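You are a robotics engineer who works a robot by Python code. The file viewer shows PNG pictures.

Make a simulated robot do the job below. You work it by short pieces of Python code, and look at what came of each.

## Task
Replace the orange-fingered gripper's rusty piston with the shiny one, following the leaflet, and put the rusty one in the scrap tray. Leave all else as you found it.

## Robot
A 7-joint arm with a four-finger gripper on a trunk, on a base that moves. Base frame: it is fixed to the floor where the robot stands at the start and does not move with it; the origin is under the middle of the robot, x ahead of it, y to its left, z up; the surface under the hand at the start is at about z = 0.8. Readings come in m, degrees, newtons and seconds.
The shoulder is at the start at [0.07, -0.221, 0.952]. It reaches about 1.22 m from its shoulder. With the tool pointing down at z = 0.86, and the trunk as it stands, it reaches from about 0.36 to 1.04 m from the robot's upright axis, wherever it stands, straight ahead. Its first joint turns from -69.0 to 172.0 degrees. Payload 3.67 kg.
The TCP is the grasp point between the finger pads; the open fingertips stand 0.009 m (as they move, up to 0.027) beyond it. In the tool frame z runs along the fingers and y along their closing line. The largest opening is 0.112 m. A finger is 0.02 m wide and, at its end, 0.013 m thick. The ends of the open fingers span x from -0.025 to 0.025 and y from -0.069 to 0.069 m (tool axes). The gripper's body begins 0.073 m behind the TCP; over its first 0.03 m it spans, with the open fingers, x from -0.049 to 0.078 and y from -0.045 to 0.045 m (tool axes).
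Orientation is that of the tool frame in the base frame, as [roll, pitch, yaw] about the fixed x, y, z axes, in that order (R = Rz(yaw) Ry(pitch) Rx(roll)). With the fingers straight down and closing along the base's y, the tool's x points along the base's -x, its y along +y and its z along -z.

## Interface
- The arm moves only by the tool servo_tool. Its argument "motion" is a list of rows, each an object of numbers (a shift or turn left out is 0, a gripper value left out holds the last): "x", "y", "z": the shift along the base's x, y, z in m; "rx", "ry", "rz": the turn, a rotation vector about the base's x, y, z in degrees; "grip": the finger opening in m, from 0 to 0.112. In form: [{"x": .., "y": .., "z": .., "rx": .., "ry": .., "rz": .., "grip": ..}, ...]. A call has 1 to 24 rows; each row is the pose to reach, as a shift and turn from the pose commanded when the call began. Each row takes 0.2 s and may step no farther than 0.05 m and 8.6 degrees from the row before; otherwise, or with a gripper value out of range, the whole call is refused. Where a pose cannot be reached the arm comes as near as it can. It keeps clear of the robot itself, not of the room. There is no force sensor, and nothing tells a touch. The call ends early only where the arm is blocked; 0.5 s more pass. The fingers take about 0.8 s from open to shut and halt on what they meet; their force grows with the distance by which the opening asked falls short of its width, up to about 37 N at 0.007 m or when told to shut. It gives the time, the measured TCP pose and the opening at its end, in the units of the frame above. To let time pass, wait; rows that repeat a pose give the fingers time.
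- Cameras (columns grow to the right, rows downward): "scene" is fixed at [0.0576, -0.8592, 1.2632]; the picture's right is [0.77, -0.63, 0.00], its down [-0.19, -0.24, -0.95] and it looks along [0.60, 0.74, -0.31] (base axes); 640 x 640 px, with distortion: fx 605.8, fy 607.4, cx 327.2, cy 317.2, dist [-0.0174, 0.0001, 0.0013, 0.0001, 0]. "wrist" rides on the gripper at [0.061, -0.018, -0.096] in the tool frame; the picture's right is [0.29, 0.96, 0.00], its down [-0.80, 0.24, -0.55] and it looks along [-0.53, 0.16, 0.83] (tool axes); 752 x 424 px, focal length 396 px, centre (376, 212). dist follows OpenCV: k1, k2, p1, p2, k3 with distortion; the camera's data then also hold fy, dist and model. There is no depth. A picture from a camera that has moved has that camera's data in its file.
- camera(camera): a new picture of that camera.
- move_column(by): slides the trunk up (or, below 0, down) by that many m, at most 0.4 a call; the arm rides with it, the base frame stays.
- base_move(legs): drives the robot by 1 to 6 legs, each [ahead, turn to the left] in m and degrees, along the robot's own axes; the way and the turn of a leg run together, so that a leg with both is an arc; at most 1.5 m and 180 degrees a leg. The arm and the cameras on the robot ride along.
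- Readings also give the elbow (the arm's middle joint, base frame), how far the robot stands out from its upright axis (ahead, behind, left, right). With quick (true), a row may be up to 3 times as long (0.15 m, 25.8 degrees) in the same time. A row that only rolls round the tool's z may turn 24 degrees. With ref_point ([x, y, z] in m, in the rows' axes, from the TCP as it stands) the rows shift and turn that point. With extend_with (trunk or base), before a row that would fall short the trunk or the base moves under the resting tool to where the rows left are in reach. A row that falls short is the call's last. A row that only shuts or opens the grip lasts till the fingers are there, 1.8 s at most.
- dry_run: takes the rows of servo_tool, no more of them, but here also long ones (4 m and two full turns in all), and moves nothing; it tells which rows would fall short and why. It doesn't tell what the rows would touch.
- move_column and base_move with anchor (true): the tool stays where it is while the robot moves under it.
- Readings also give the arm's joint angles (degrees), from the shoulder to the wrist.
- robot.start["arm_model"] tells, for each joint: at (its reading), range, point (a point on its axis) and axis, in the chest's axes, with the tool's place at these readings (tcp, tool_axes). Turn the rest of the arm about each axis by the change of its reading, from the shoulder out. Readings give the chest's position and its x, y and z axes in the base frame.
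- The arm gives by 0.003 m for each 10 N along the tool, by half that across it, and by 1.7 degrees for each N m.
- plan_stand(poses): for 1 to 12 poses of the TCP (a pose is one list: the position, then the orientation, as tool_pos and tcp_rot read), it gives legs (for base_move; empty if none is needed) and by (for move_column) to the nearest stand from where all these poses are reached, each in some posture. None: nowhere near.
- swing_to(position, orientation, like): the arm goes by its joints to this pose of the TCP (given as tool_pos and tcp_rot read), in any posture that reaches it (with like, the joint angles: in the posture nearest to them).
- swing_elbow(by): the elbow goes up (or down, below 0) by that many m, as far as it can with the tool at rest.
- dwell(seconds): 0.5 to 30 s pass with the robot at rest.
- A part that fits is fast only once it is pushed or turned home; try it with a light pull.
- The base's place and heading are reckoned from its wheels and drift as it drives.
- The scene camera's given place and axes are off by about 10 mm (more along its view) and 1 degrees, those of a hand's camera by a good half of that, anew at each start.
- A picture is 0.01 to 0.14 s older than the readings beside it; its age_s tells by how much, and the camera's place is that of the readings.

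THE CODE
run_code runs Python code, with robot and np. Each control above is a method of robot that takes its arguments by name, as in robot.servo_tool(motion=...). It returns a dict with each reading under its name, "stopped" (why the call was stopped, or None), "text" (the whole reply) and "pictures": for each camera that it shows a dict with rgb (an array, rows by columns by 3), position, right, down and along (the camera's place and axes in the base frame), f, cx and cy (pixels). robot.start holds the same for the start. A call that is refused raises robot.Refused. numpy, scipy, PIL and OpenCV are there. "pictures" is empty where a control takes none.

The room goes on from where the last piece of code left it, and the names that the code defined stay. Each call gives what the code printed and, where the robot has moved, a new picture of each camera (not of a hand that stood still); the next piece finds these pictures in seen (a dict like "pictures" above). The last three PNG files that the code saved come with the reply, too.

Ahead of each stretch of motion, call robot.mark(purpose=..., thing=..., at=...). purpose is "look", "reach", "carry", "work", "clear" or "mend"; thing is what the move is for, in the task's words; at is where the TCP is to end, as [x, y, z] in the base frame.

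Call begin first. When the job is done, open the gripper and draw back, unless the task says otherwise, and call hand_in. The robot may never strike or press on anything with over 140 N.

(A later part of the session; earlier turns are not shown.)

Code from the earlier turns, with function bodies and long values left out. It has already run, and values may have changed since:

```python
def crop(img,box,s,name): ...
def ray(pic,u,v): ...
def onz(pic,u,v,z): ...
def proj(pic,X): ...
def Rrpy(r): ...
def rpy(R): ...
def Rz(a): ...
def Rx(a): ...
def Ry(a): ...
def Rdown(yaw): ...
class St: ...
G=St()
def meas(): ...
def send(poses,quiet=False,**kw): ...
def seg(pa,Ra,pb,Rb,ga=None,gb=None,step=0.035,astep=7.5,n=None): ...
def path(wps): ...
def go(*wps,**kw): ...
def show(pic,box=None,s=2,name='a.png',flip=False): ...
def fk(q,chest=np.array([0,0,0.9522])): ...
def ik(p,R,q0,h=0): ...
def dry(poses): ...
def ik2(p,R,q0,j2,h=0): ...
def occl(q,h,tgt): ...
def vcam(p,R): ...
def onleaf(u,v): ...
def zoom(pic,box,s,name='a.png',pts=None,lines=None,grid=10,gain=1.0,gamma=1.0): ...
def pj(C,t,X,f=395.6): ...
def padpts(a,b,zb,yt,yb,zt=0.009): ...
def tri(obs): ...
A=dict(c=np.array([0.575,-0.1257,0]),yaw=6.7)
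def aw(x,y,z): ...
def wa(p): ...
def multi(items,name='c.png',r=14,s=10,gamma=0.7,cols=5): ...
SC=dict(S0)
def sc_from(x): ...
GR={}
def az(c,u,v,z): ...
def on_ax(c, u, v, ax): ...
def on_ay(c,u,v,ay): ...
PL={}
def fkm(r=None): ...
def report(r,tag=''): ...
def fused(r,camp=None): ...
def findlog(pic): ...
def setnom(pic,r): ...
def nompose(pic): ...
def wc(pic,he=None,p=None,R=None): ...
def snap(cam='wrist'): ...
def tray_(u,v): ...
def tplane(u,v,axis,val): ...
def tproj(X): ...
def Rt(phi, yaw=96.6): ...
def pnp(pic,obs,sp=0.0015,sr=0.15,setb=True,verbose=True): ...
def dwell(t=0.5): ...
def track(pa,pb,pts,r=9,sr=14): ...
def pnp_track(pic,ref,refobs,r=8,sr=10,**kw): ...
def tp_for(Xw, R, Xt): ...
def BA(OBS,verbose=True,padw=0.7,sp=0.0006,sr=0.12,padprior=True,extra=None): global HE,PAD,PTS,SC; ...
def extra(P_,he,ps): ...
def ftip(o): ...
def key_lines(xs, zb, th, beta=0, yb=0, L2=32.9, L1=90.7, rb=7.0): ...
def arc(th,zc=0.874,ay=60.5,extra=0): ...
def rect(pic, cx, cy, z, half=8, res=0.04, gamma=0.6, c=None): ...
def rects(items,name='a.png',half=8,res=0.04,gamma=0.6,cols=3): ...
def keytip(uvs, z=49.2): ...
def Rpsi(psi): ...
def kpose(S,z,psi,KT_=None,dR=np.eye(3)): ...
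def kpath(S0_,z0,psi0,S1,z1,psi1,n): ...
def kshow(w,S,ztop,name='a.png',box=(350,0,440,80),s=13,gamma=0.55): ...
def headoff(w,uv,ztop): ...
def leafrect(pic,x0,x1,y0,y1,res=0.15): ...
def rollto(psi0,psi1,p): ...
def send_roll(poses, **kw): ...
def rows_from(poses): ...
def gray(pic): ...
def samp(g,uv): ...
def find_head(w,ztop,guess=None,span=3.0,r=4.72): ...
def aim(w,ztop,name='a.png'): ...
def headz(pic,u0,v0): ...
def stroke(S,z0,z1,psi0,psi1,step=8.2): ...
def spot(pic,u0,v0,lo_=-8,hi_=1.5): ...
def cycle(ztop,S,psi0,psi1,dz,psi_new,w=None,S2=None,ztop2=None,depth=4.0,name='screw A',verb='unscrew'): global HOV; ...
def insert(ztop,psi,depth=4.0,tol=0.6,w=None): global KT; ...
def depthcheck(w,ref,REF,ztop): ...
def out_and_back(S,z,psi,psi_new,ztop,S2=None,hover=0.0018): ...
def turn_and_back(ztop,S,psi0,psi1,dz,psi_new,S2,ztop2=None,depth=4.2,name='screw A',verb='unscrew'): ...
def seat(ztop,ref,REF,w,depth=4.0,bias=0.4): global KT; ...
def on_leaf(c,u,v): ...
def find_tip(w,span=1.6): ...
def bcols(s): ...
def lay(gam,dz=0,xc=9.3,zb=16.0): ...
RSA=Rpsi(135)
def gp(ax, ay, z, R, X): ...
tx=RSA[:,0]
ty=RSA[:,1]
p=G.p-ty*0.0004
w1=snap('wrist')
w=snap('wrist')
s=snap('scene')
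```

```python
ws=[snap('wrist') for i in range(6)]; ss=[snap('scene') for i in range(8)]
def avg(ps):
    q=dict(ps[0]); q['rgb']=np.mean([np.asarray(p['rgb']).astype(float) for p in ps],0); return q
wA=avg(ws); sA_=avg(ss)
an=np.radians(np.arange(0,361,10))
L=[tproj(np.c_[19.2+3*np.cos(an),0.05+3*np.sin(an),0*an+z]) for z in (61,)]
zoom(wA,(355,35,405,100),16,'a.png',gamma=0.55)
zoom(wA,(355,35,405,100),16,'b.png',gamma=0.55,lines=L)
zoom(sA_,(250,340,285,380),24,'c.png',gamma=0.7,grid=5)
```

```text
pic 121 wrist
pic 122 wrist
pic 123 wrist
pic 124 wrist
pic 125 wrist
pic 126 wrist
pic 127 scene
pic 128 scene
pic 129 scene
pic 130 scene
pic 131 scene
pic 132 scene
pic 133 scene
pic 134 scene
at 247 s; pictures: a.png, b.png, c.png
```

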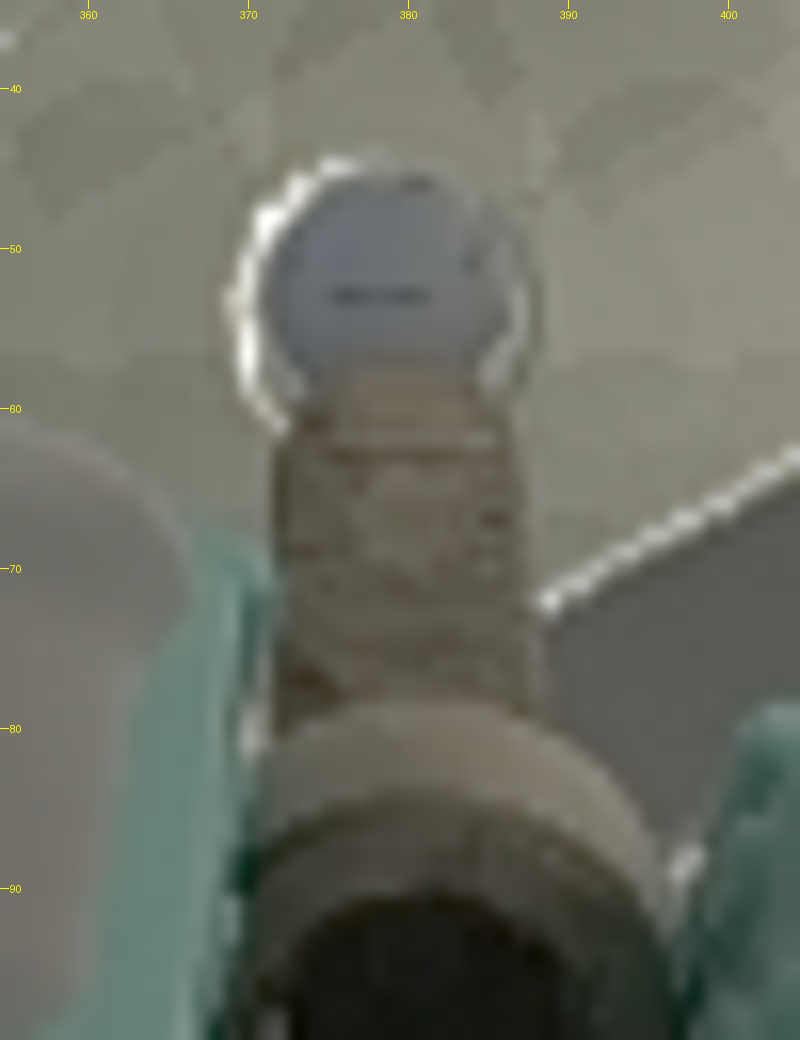

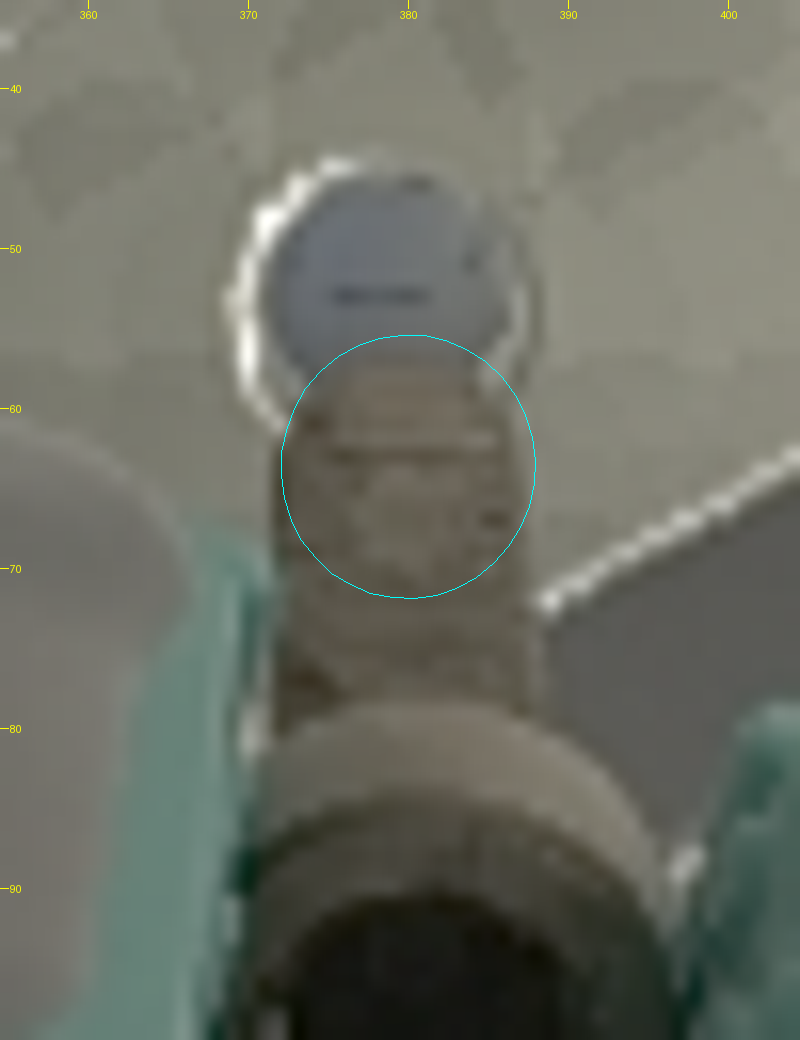

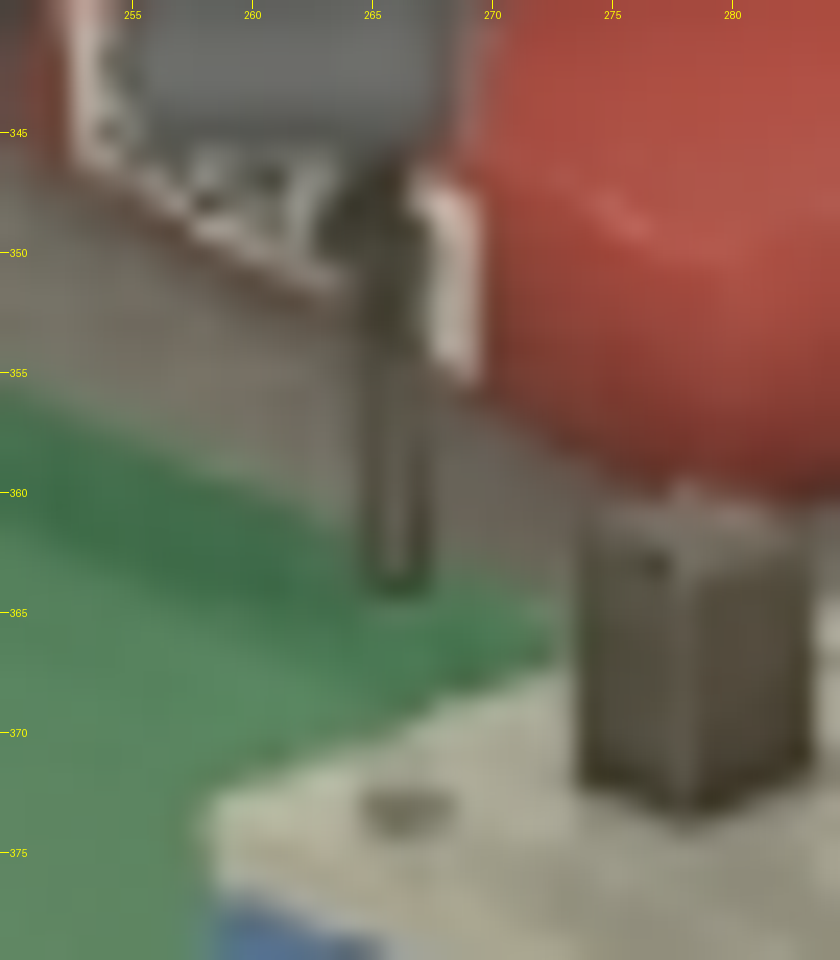

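```python
HXA=(19.2,0.0)
pA=gp(35,380,0.8637,RSA,HXA)
robot.mark(purpose='carry',thing='screw A',at=pA.tolist())
wps=[dict(p=gp(5,180,0.958,RSA,HXA),step=0.045),dict(p=gp(30,340,0.925,RSA,HXA),step=0.045),dict(p=gp(35,378,0.895,RSA,HXA),step=0.03),dict(p=pA+[0,0,0.008],step=0.014),dict(p=pA+[0,0,0.003],n=1)]
print(dry(path(wps)))
go(*wps)
w=snap('wrist'); s=snap('scene')
zoom(w,(330,10,430,130),8,'a.png',gamma=0.6)
u,v=proj(SC,[aw(35,380,0.81)])[0]; print(u,v)
zoom(s,(int(u)-40,int(v)-45,int(u)+40,int(v)+25),12,'b.png',gamma=0.7)
```

```text
every row is in reach
{'stopped': None, 'text': 'every row is in reach', 'every row is in reach': '', 'pictures': {}}
 t 250.5 cmd [21.4235, 393.5765, 0.8667] errMeas [-0.2  0.8 -0.1] errFK [-0.4  0.7  1. ] rot [-0.  -0.1 -0.3] open 0.01 J [121.5, -3.1, 64.8, 102.3, -60.7, -60.6, -51.0] chestz 1.0506 
pic 135 wrist
pic 136 scene
178.40032727647505 355.1951840197696
at 250 s; pictures: scene, wrist, a.png, b.png
```

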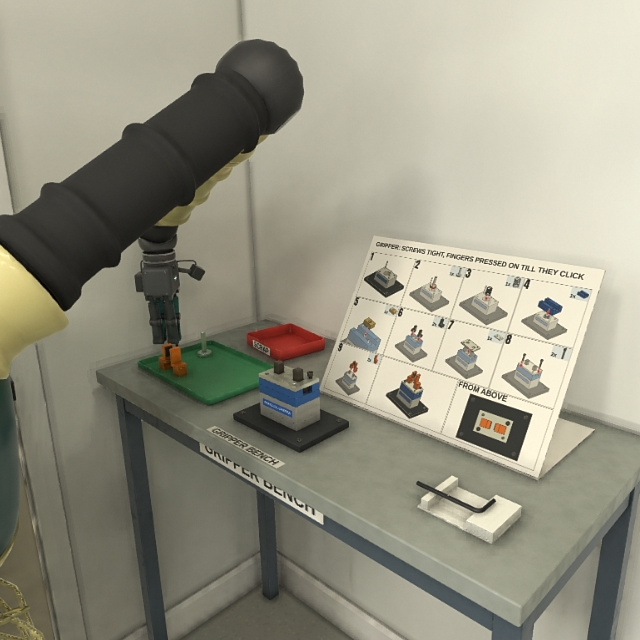

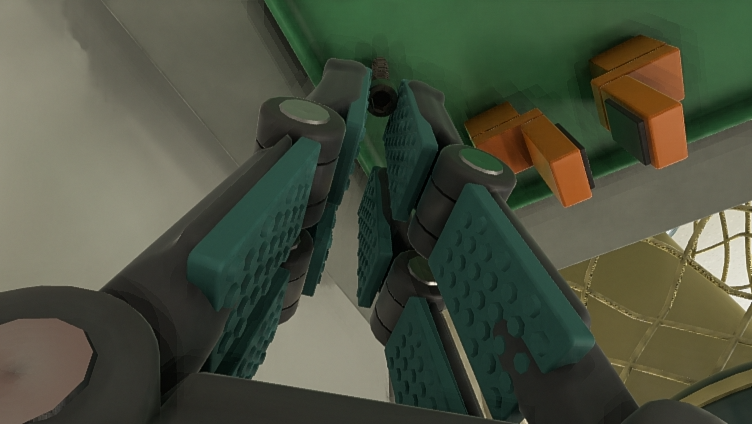

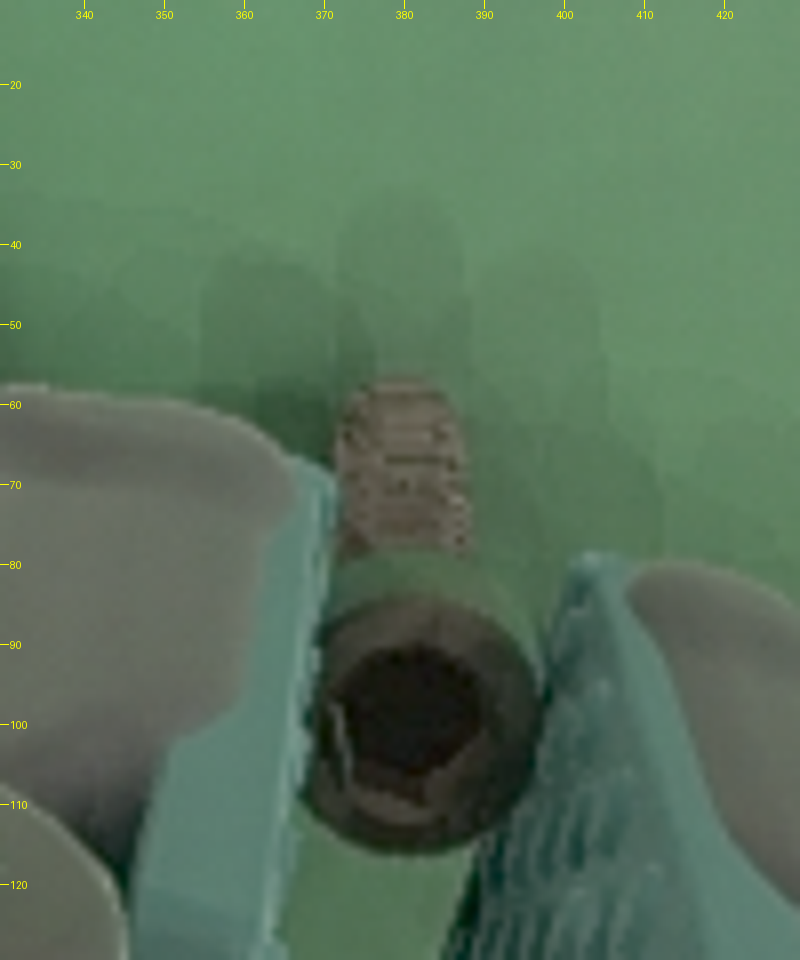

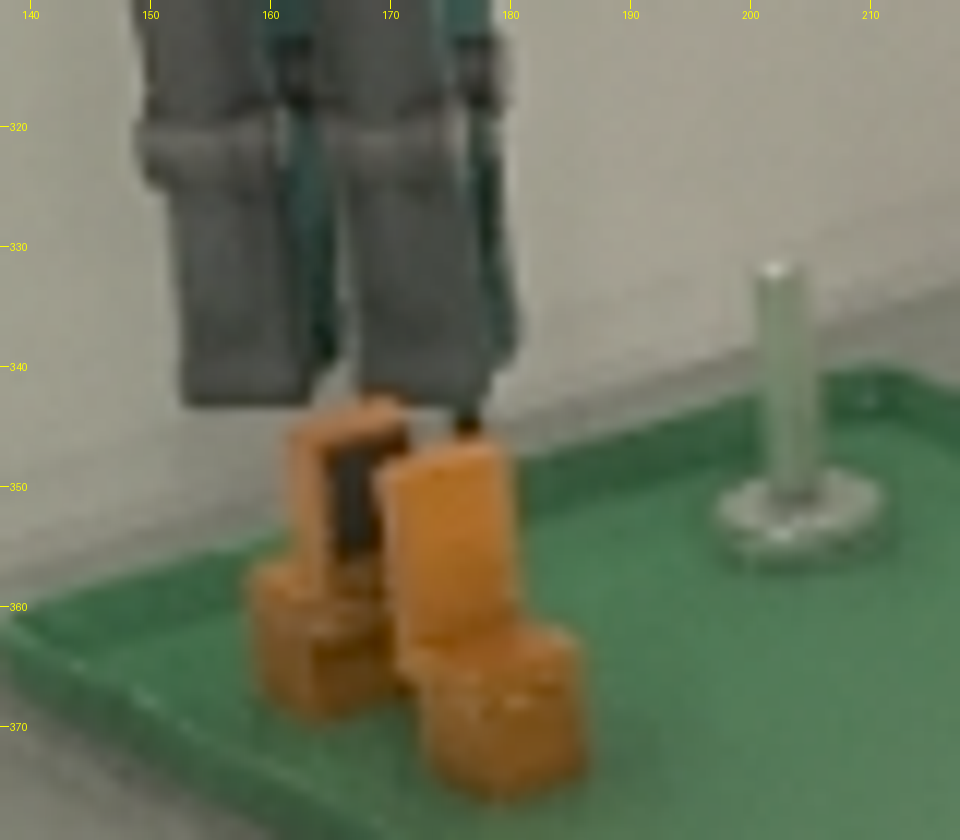

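```python
w0=G.pics[135]
def cam_shift(w0,w1,pts,zs):
    # translation of camera (A frame, mm) from tracked points with known heights
    c0=wc(w0); X=np.array([onz(c0,u,v,z) for (u,v),z in zip(pts,zs)])
    c1=wc(w1); pred=proj(c1,X)
    t=track(w0,w1,[(a,b) for a,b in zip(pts,pred)],8,8); ok=t[:,2]>0.8
    from scipy.optimize import least_squares
    def f(d):
        c=dict(c0); c['position']=c0['position']+d/1000
        return (proj(c,X[ok])-t[ok,:2]).ravel()
    r=least_squares(f,np.zeros(3)); return Rz(-A['yaw'])@r.x, np.std(r.fun), ok.sum()
pts=[(638,37),(680,52),(592,63),(688,160),(662,170),(570,205),(590,195),(503,102),(467,122),(645,165)]
zs=[0.822,0.822,0.822,0.855,0.855,0.855,0.855,0.822,0.822,0.853]
go(dict(p=pA,step=0.0015))
w=snap('wrist'); print(cam_shift(w0,w,pts,zs), find_head(w,w['np'][2]-0.0193,guess=(19,0)))
```

```text
t 251.1 cmd [21.4235, 393.5765, 0.8637] errMeas [-1.2 -0.9  1.7] errFK [-0.7  0.9  2.9] rot [-0.1 -0.1 -0.2] open 0.01 J [121.5, -3.2, 64.7, 102.3, -60.7, -60.5, -51.0] chestz 1.0507 
pic 137 wrist
(array([ 0.0001, -0.1688, -1.0675]), np.float64(0.2058356357169362), np.int64(10)) (array([19.3, -0. , 19.3]), np.float64(0.2469229437804974))
at 251 s; pictures: scene, wrist
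```

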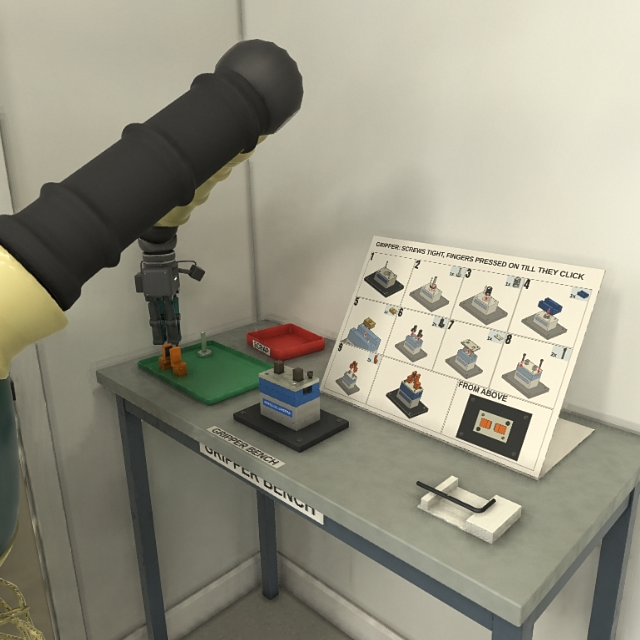

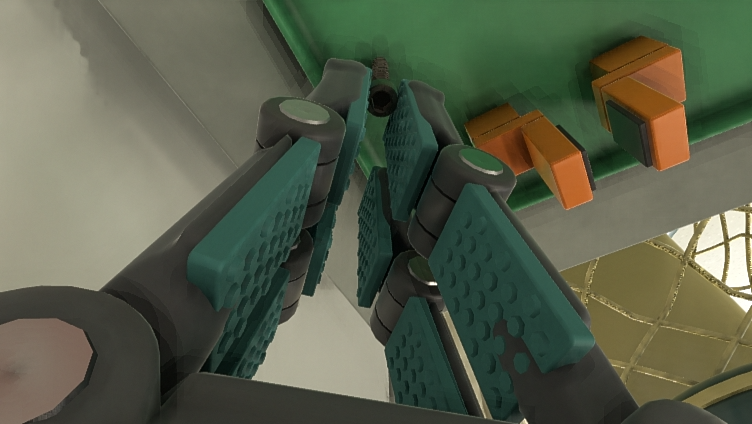

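```python
pA[2]=0.8652
go(dict(p=pA,n=1),dict(p=pA,n=1))
w=snap('wrist'); print(cam_shift(w0,w,pts,zs))
PL['sA']=pA.copy()
robot.mark(purpose='clear',thing='screw A',at=(pA+[0,0,0.03]).tolist())
go(dict(p=pA,g=0.020,n=1))
w=snap('wrist'); print(cam_shift(w0,w,pts,zs), find_head(w,w['np'][2]-0.0193,guess=(19,0)))
zoom(w,(330,10,430,130),8,'a.png',gamma=0.6)
```

```text
t 251.6 cmd [21.4235, 393.5765, 0.8652] errMeas [0.5 1.6 0.1] errFK [0.1 1.7 1.7] rot [-0.1 -0.  -0.2] open 0.01 J [121.5, -3.3, 64.7, 102.1, -60.6, -60.6, -51.1] chestz 1.0505 
pic 138 wrist
(array([ 0.6871,  0.4251, -1.1096]), np.float64(0.25051477186133486), np.int64(10))
 t 252.2 cmd [21.4235, 393.5765, 0.8652] errMeas [ 0.6  1.5 -0.1] errFK [0.3 1.2 1.8] rot [-0.  -0.1 -0.2] open 0.0196 J [121.5, -3.2, 64.7, 102.2, -60.7, -60.5, -51.1] chestz 1.0505 
pic 139 wrist
(array([ 0.8959,  0.3754, -1.3435]), np.float64(0.17886130632658656), np.int64(9)) (array([19.05,  0.05, 19.3 ]), np.float64(0.20726625250155525))
at 252 s; pictures: scene, wrist, a.png
```

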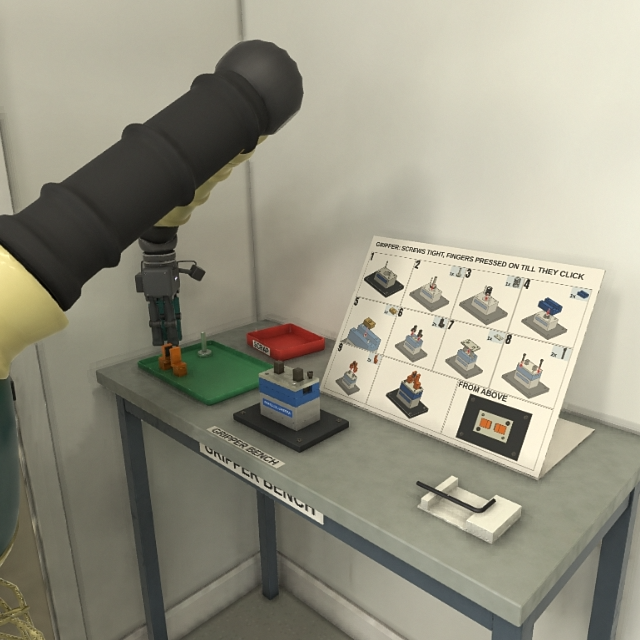

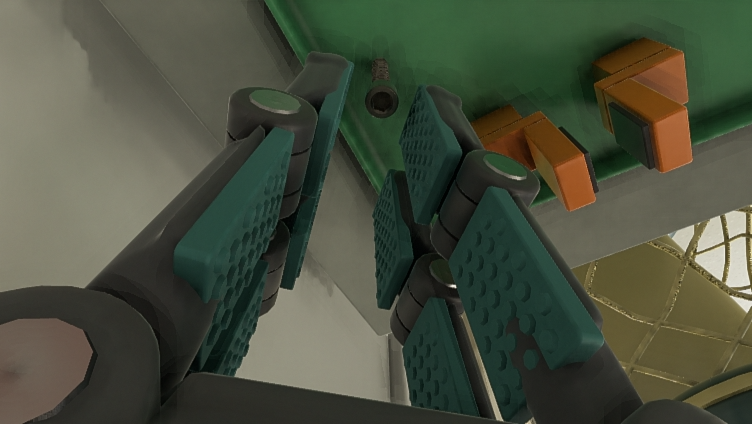

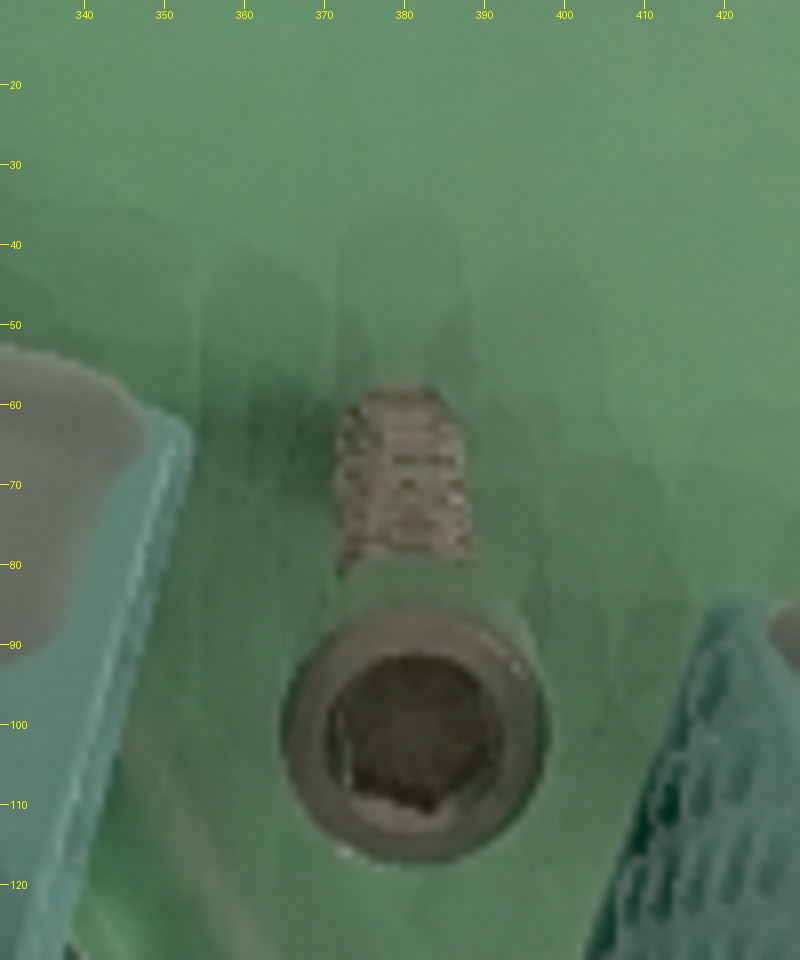

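```python
go(dict(p=pA+[0,0,0.018],step=0.009),quiet=True)
RSB=Rpsi(0); HXB=(18.5,0.0)
pB=gp(17.6,-32.2,0.9128,RSB,HXB)
robot.mark(purpose='reach',thing='screw B',at=pB.tolist())
wps=[dict(p=pA+[0,0,0.045],R=Rpsi(128),n=1),dict(p=aw(32,60,0.955),R=Rpsi(25),astep=8.3),dict(p=pB+[0,0,0.030],R=RSB,astep=8.3),dict(p=pB+[0,0,0.014],step=0.008)]
print(dry(path(wps))['text'])
go(*wps)
w=snap('wrist'); print(find_head(w,0.8935,guess=HXB))
show(w,(226,0,526,200),4,'a.png')
```

```text
every row is in reach
every row is in reach
 t 257.6 cmd [36.1, -32.2, 0.9268] errMeas [ 0.1 -0.8 -0.7] errFK [ 0.  -0.  -0.6] rot [ 0.2  0.1 -0. ] open 0.0196 J [150.4, 21.6, 24.1, 121.2, -42.9, -46.1, 38.8] chestz 1.053 
pic 140 wrist
(array([18.55  ,  1.1   , 32.9871]), np.float64(0.24230885691676762))
at 258 s; pictures: scene, wrist, a.png
```

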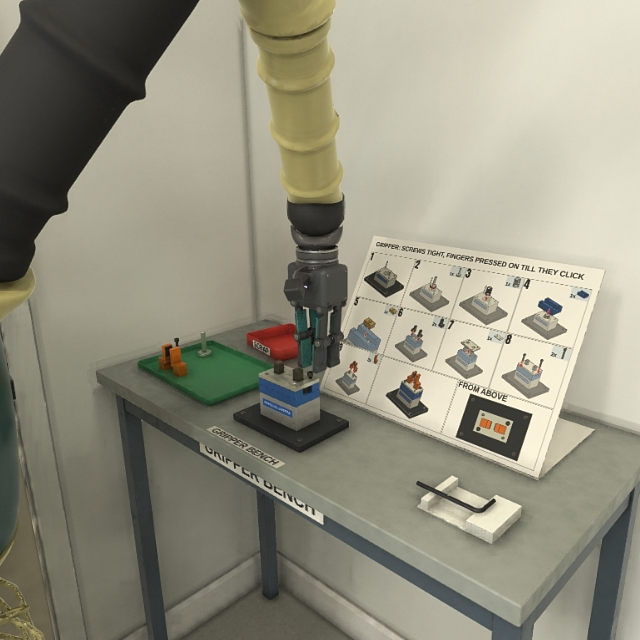

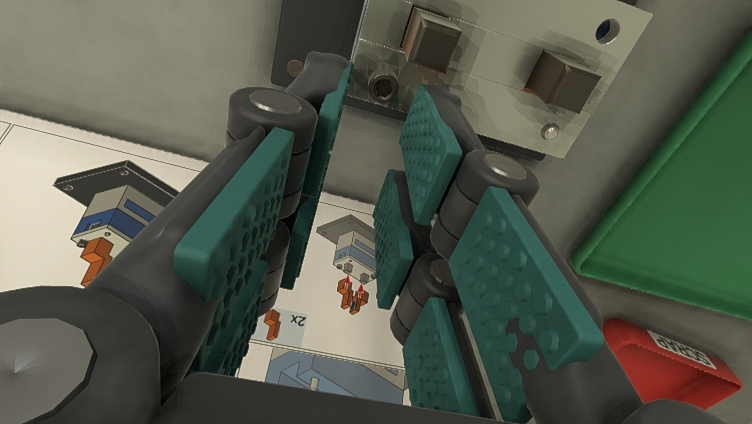

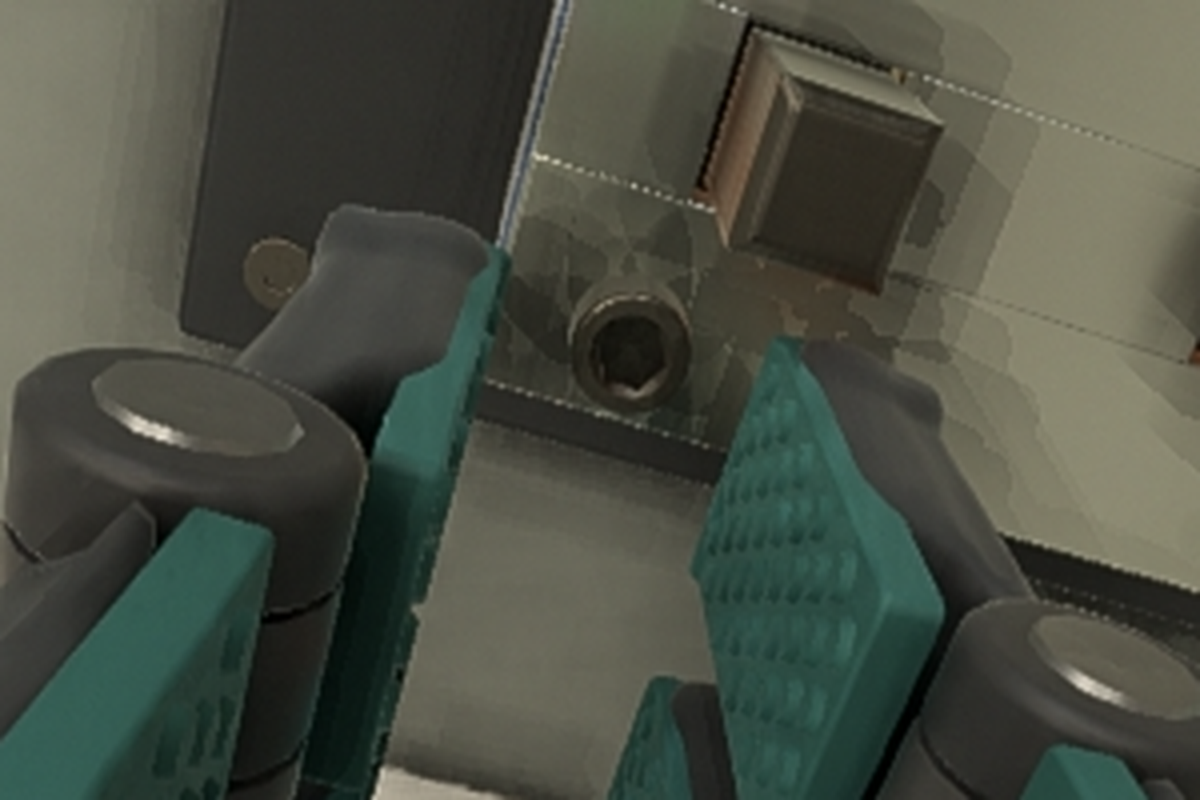

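```python
pB=pB+RSB[:,1]*0.0008
go(dict(p=pB+[0,0,0.004],step=0.012),dict(p=pB,n=1))
w=snap('wrist'); print(find_head(w,0.8935,guess=HXB))
go(dict(p=pB,g=0.0,n=1))
w1=snap('wrist'); print(find_head(w1,0.8935,guess=HXB))
GR['sB']=pB.copy()
pB2=gp(35,318,0.8655,RSB,HXB)
robot.mark(purpose='carry',thing='screw B',at=pB2.tolist())
if G.last['opening']>0.008:
    go(dict(p=pB+[0,0,0.008],step=0.004),dict(p=pB+[0,0,0.048],step=0.012))
    w=snap('wrist'); print(find_head(w,w['np'][2]-0.0193,guess=HXB))
    s=snap('scene'); zoom(s,(260,310,360,400),10,'c.png',gamma=0.7)
    show(w,(226,0,526,200),4,'b.png')
```

```text
t 258.5 cmd [36.1, -31.4, 0.9128] errMeas [-0.6  0.1 -0.9] errFK [-0.8  0.9 -0.7] rot [0.1 0.1 0.1] open 0.0196 J [149.4, 20.8, 23.6, 121.6, -43.5, -44.4, 39.3] chestz 1.053 
pic 141 wrist
(array([18.35  , -0.6   , 18.8934]), np.float64(0.19447008501001678))
 t 259.0 cmd [36.1, -31.4, 0.9128] errMeas [ 1.   0.8 -0.6] errFK [-0.2  0.4 -0.2] rot [0.2 0.2 0. ] open 0.0098 J [149.4, 20.9, 23.6, 121.5, -43.4, -44.5, 39.2] chestz 1.053 
pic 142 wrist
(array([18.4   , -0.05  , 19.1112]), np.float64(0.28323659439752413))
 t 260.8 cmd [36.1, -31.4, 0.9608] errMeas [0.6 0.1 0. ] errFK [0.7 1.  1.5] rot [0.2 0.1 0.1] open 0.0098 J [152.9, 22.6, 25.5, 120.1, -40.8, -50.1, 37.4] chestz 1.0532 
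pic 143 wrist
(array([18.55,  0.25, 19.3 ]), np.float64(0.2919876909279322))
pic 144 scene
at 261 s; pictures: scene, wrist, c.png, b.png
```

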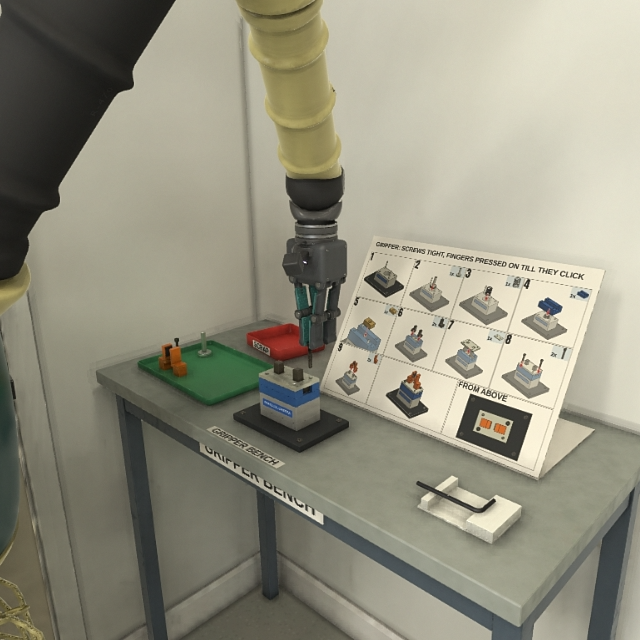

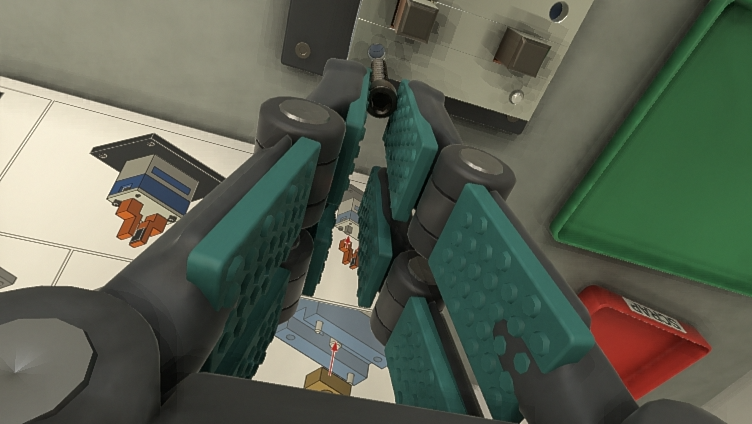

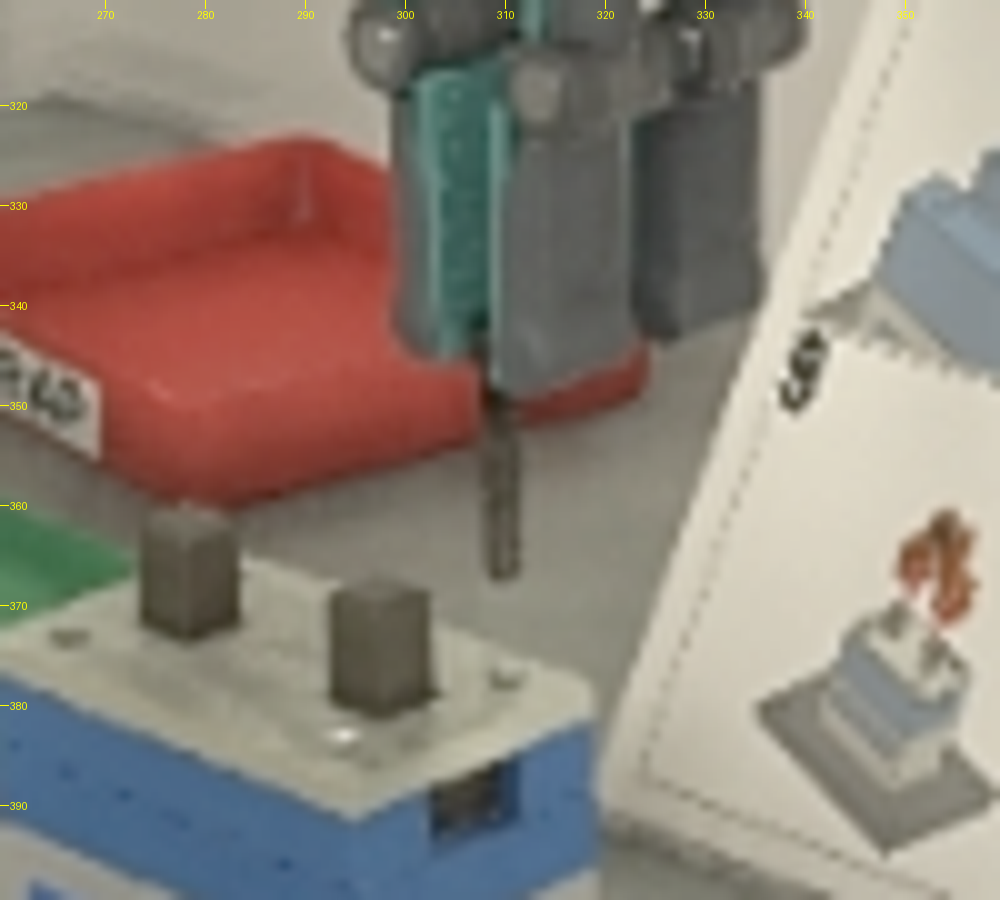

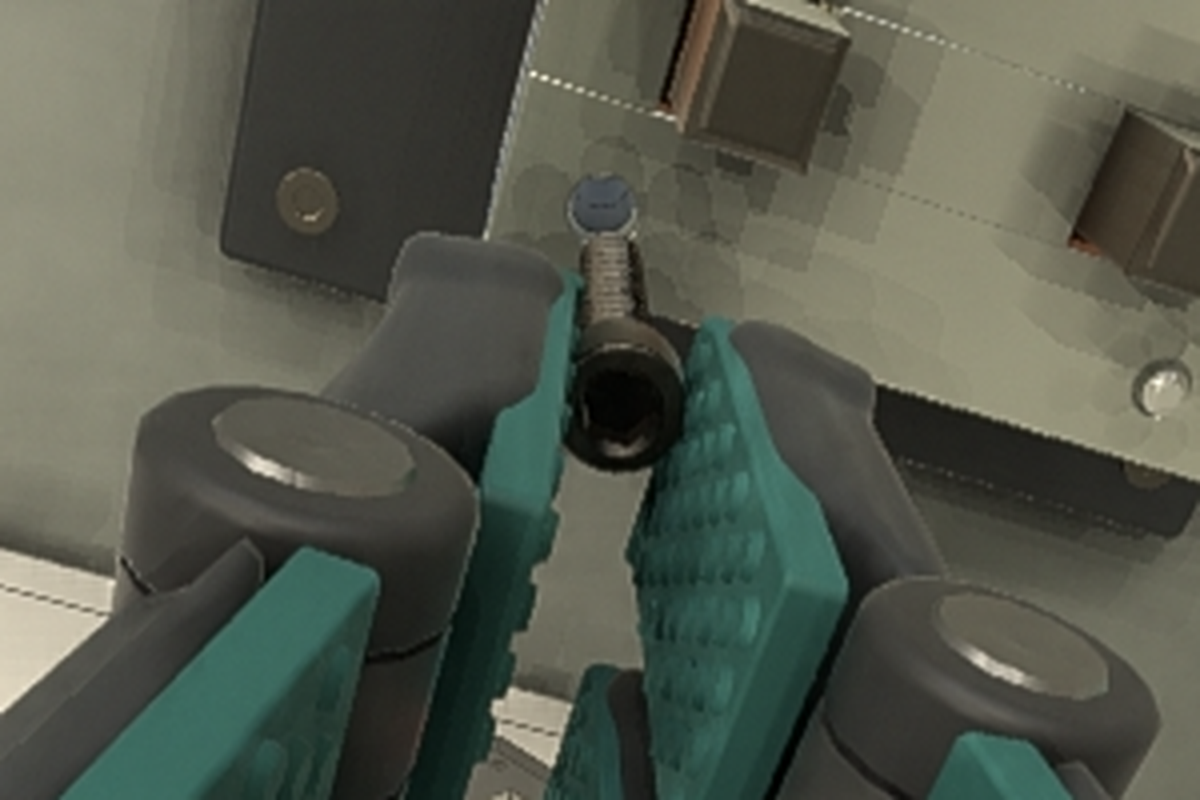

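```python
wps=[dict(p=gp(24,10,0.967,RSB,HXB),step=0.045),dict(p=gp(30,160,0.955,RSB,HXB),step=0.045),dict(p=gp(35,295,0.92,RSB,HXB),step=0.045),dict(p=gp(35,316,0.895,RSB,HXB),step=0.03),dict(p=pB2+[0,0,0.008],step=0.012),dict(p=pB2+[0,0,0.0025],n=1)]
print(dry(path(wps))['text'])
go(*wps)
w=snap('wrist'); w0=w
show(w,None,2,'a.png')
```

```text
every row is in reach
every row is in reach
 t 264.1 cmd [53.5, 318.0, 0.868] errMeas [ 0.1 -0.1  0.9] errFK [0.3 0.1 1.5] rot [0.1 0.1 0.1] open 0.0098 J [140.1, -10.1, 42.7, 105.0, -29.7, -42.3, 56.0] chestz 1.0527 
pic 145 wrist
at 264 s; pictures: scene, wrist, a.png
```

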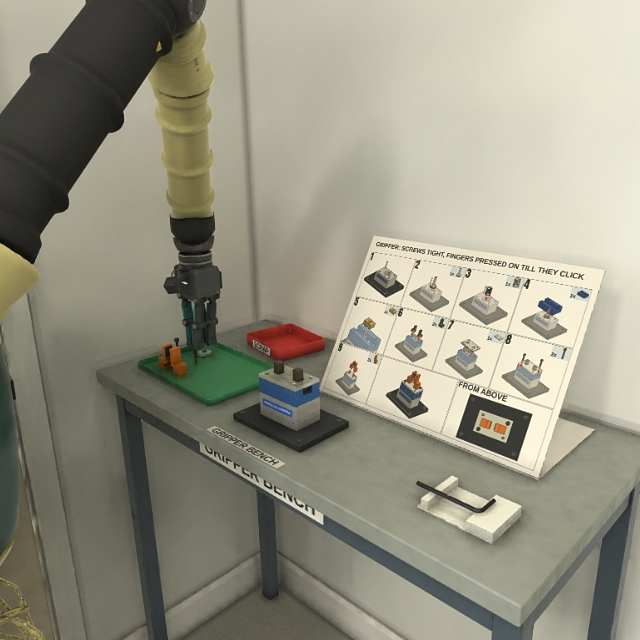

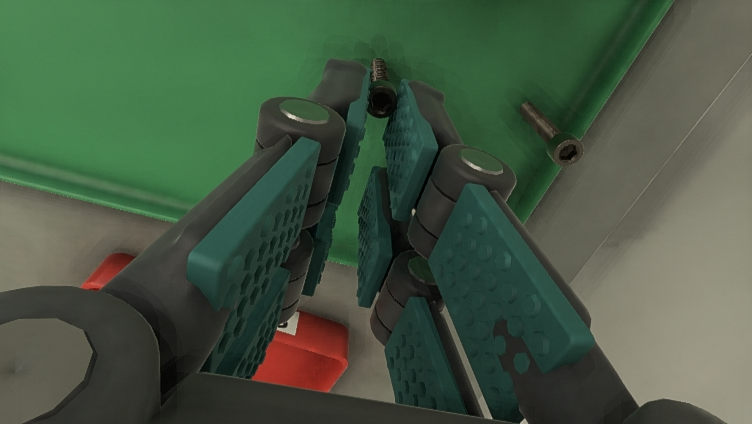

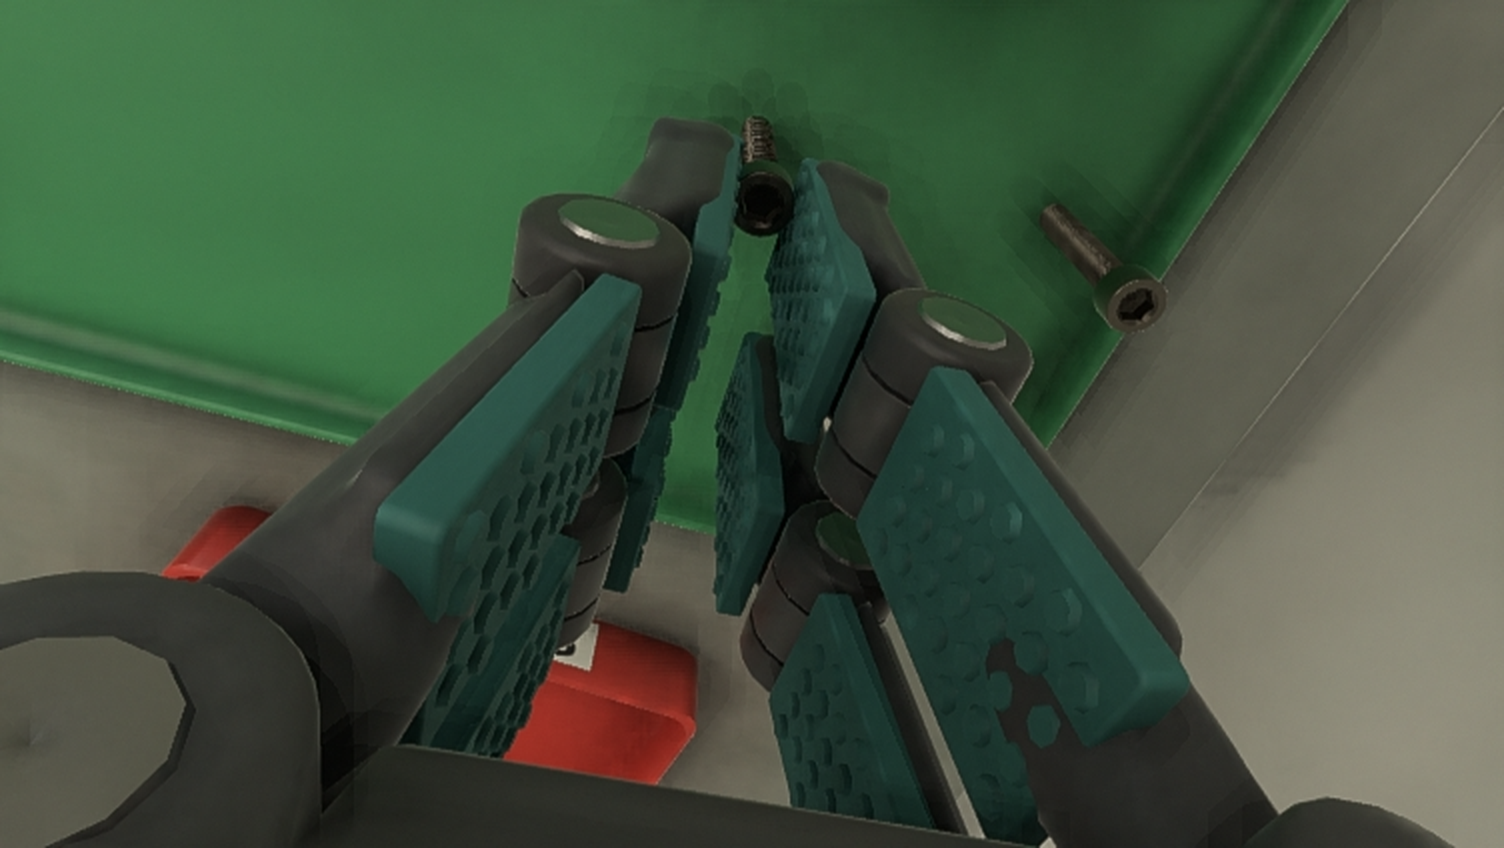

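```python
pts=[(568,151),(524,105),(345,362),(347,327),(298,311),(127,254),(664,10),(600,132)]
zs=[0.8455,0.805,0.826,0.803,0.803,0.803,0.812,0.812]
pB2[2]=0.8645
go(dict(p=pB2,step=0.0018))
w=snap('wrist'); print(cam_shift(w0,w,pts[:6],zs[:6]), find_head(w,w['np'][2]-0.0193,guess=HXB))
print(track(w0,w,pts,8,8))
```

```text
t 264.8 cmd [53.5, 318.0, 0.8645] errMeas [-0.8 -0.   1.1] errFK [0.1 1.  0.8] rot [0.2 0.1 0.1] open 0.0098 J [139.7, -10.2, 42.7, 105.0, -30.1, -42.0, 56.3] chestz 1.0532 
pic 146 wrist
(array([-0.4539,  0.6622, -3.9188]), np.float64(0.4351573914610518), np.int64(6)) (array([18.55,  0.25, 19.3 ]), np.float64(0.24459740773941982))
[[570.1938 157.0899   0.9631]
 [524.9793 109.338    0.8446]
 [343.2741 368.338    0.8294]
 [346.1287 332.6534   0.9782]
 [295.473  316.1705   0.873 ]
 [121.2848 258.8773   0.9711]
 [665.9955  16.0252   0.9769]
 [602.0353 136.9888   0.9756]]
at 265 s; pictures: scene, wrist
```

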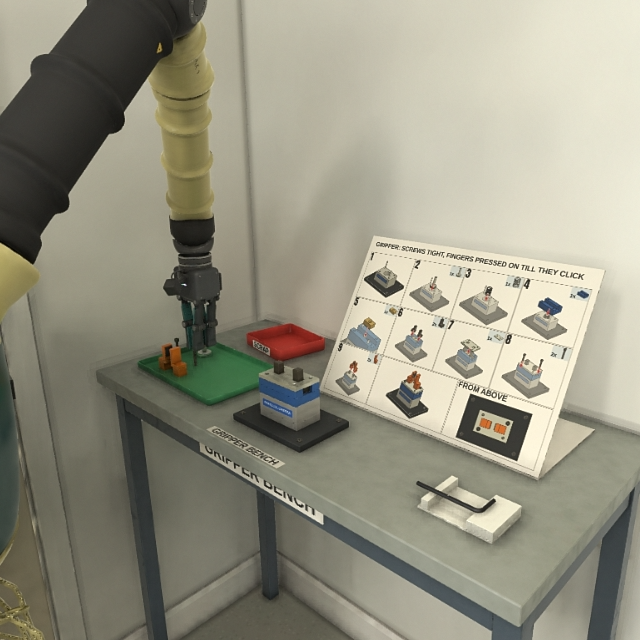

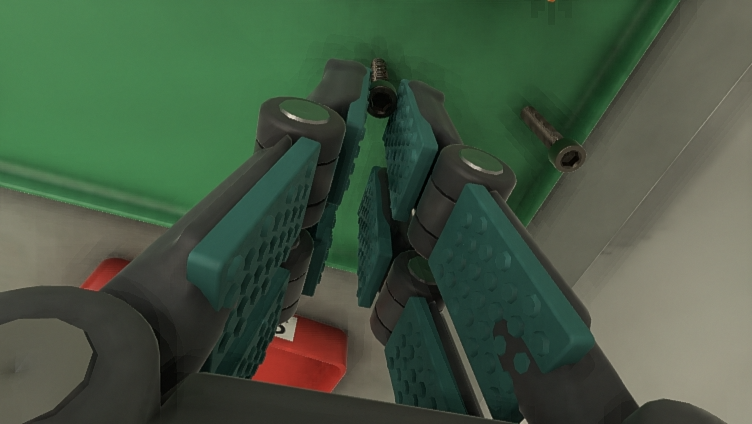

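```python
w1=w
pts=[(570,157),(346,332),(121,259),(666,16),(602,137),(525,109),(552,3)]
zs=[0.8455,0.803,0.803,0.812,0.812,0.805,0.805]
pB2[2]=0.8633
go(dict(p=pB2,n=1))
w=snap('wrist'); print(cam_shift(w1,w,pts[:6],zs[:6]), find_head(w,w['np'][2]-0.0193,guess=HXB))
print(track(w1,w,pts,8,8)-np.c_[pts,np.zeros(7)])
```

```text
t 265.1 cmd [53.5, 318.0, 0.8633] errMeas [-0.9 -0.   2.3] errFK [0.1 1.  2. ] rot [0.2 0.1 0.1] open 0.0098 J [139.7, -10.2, 42.7, 105.0, -30.1, -42.0, 56.3] chestz 1.0531 
pic 147 wrist
(array([-0.1593, -0.1263,  0.2691]), np.float64(0.37134723423737703), np.int64(6)) (array([18.55,  0.2 , 19.3 ]), np.float64(0.2441336987537243))
[[ 0.0334 -0.0945  0.993 ]
 [ 0.0228 -0.0305  0.9985]
 [-0.0602 -0.0201  0.9937]
 [ 3.9407 -6.0783  0.965 ]
 [-0.0316 -0.035   0.9882]
 [ 0.0377 -0.0808  0.9719]
 [-0.0041 -0.0537  0.9957]]
at 265 s; pictures: scene, wrist
```

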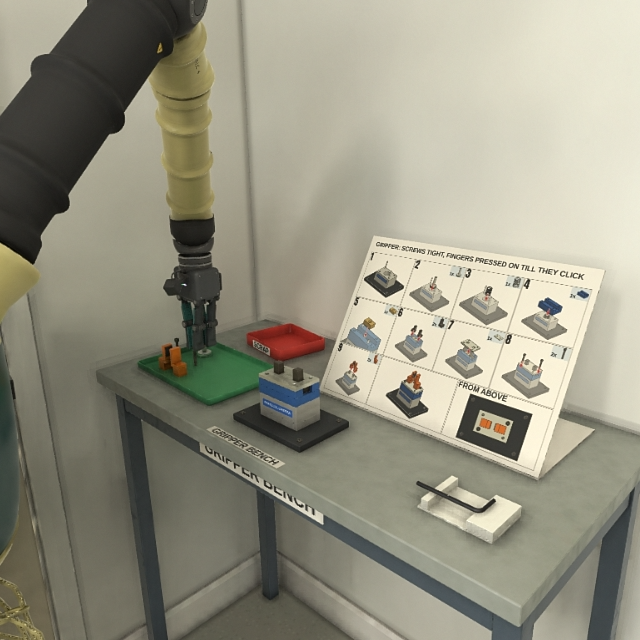

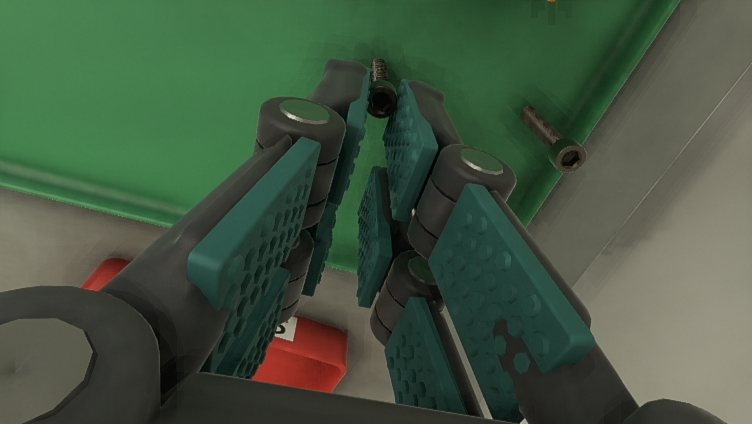

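```python
pB2[2]=0.8645; PL['sB']=pB2.copy()
robot.mark(purpose='clear',thing='screw B',at=(pB2+[0,0,0.03]).tolist())
go(dict(p=pB2,n=1),dict(p=pB2,g=0.020,n=1))
w=snap('wrist'); print(find_head(w,w['np'][2]-0.0193,guess=HXB))
zoom(w,(330,10,430,130),8,'a.png',gamma=0.6)
```

```text
t 265.8 cmd [53.5, 318.0, 0.8645] errMeas [ 0.  -0.7  1. ] errFK [1. 0. 0.] rot [-0.1 -0.1  0.1] open 0.0195 J [139.8, -10.4, 42.5, 105.0, -30.2, -41.9, 56.4] chestz 1.0531 
pic 148 wrist
(array([18.6,  0.8, 19.3]), np.float64(0.2209203316009922))
at 266 s; pictures: scene, wrist, a.png
```

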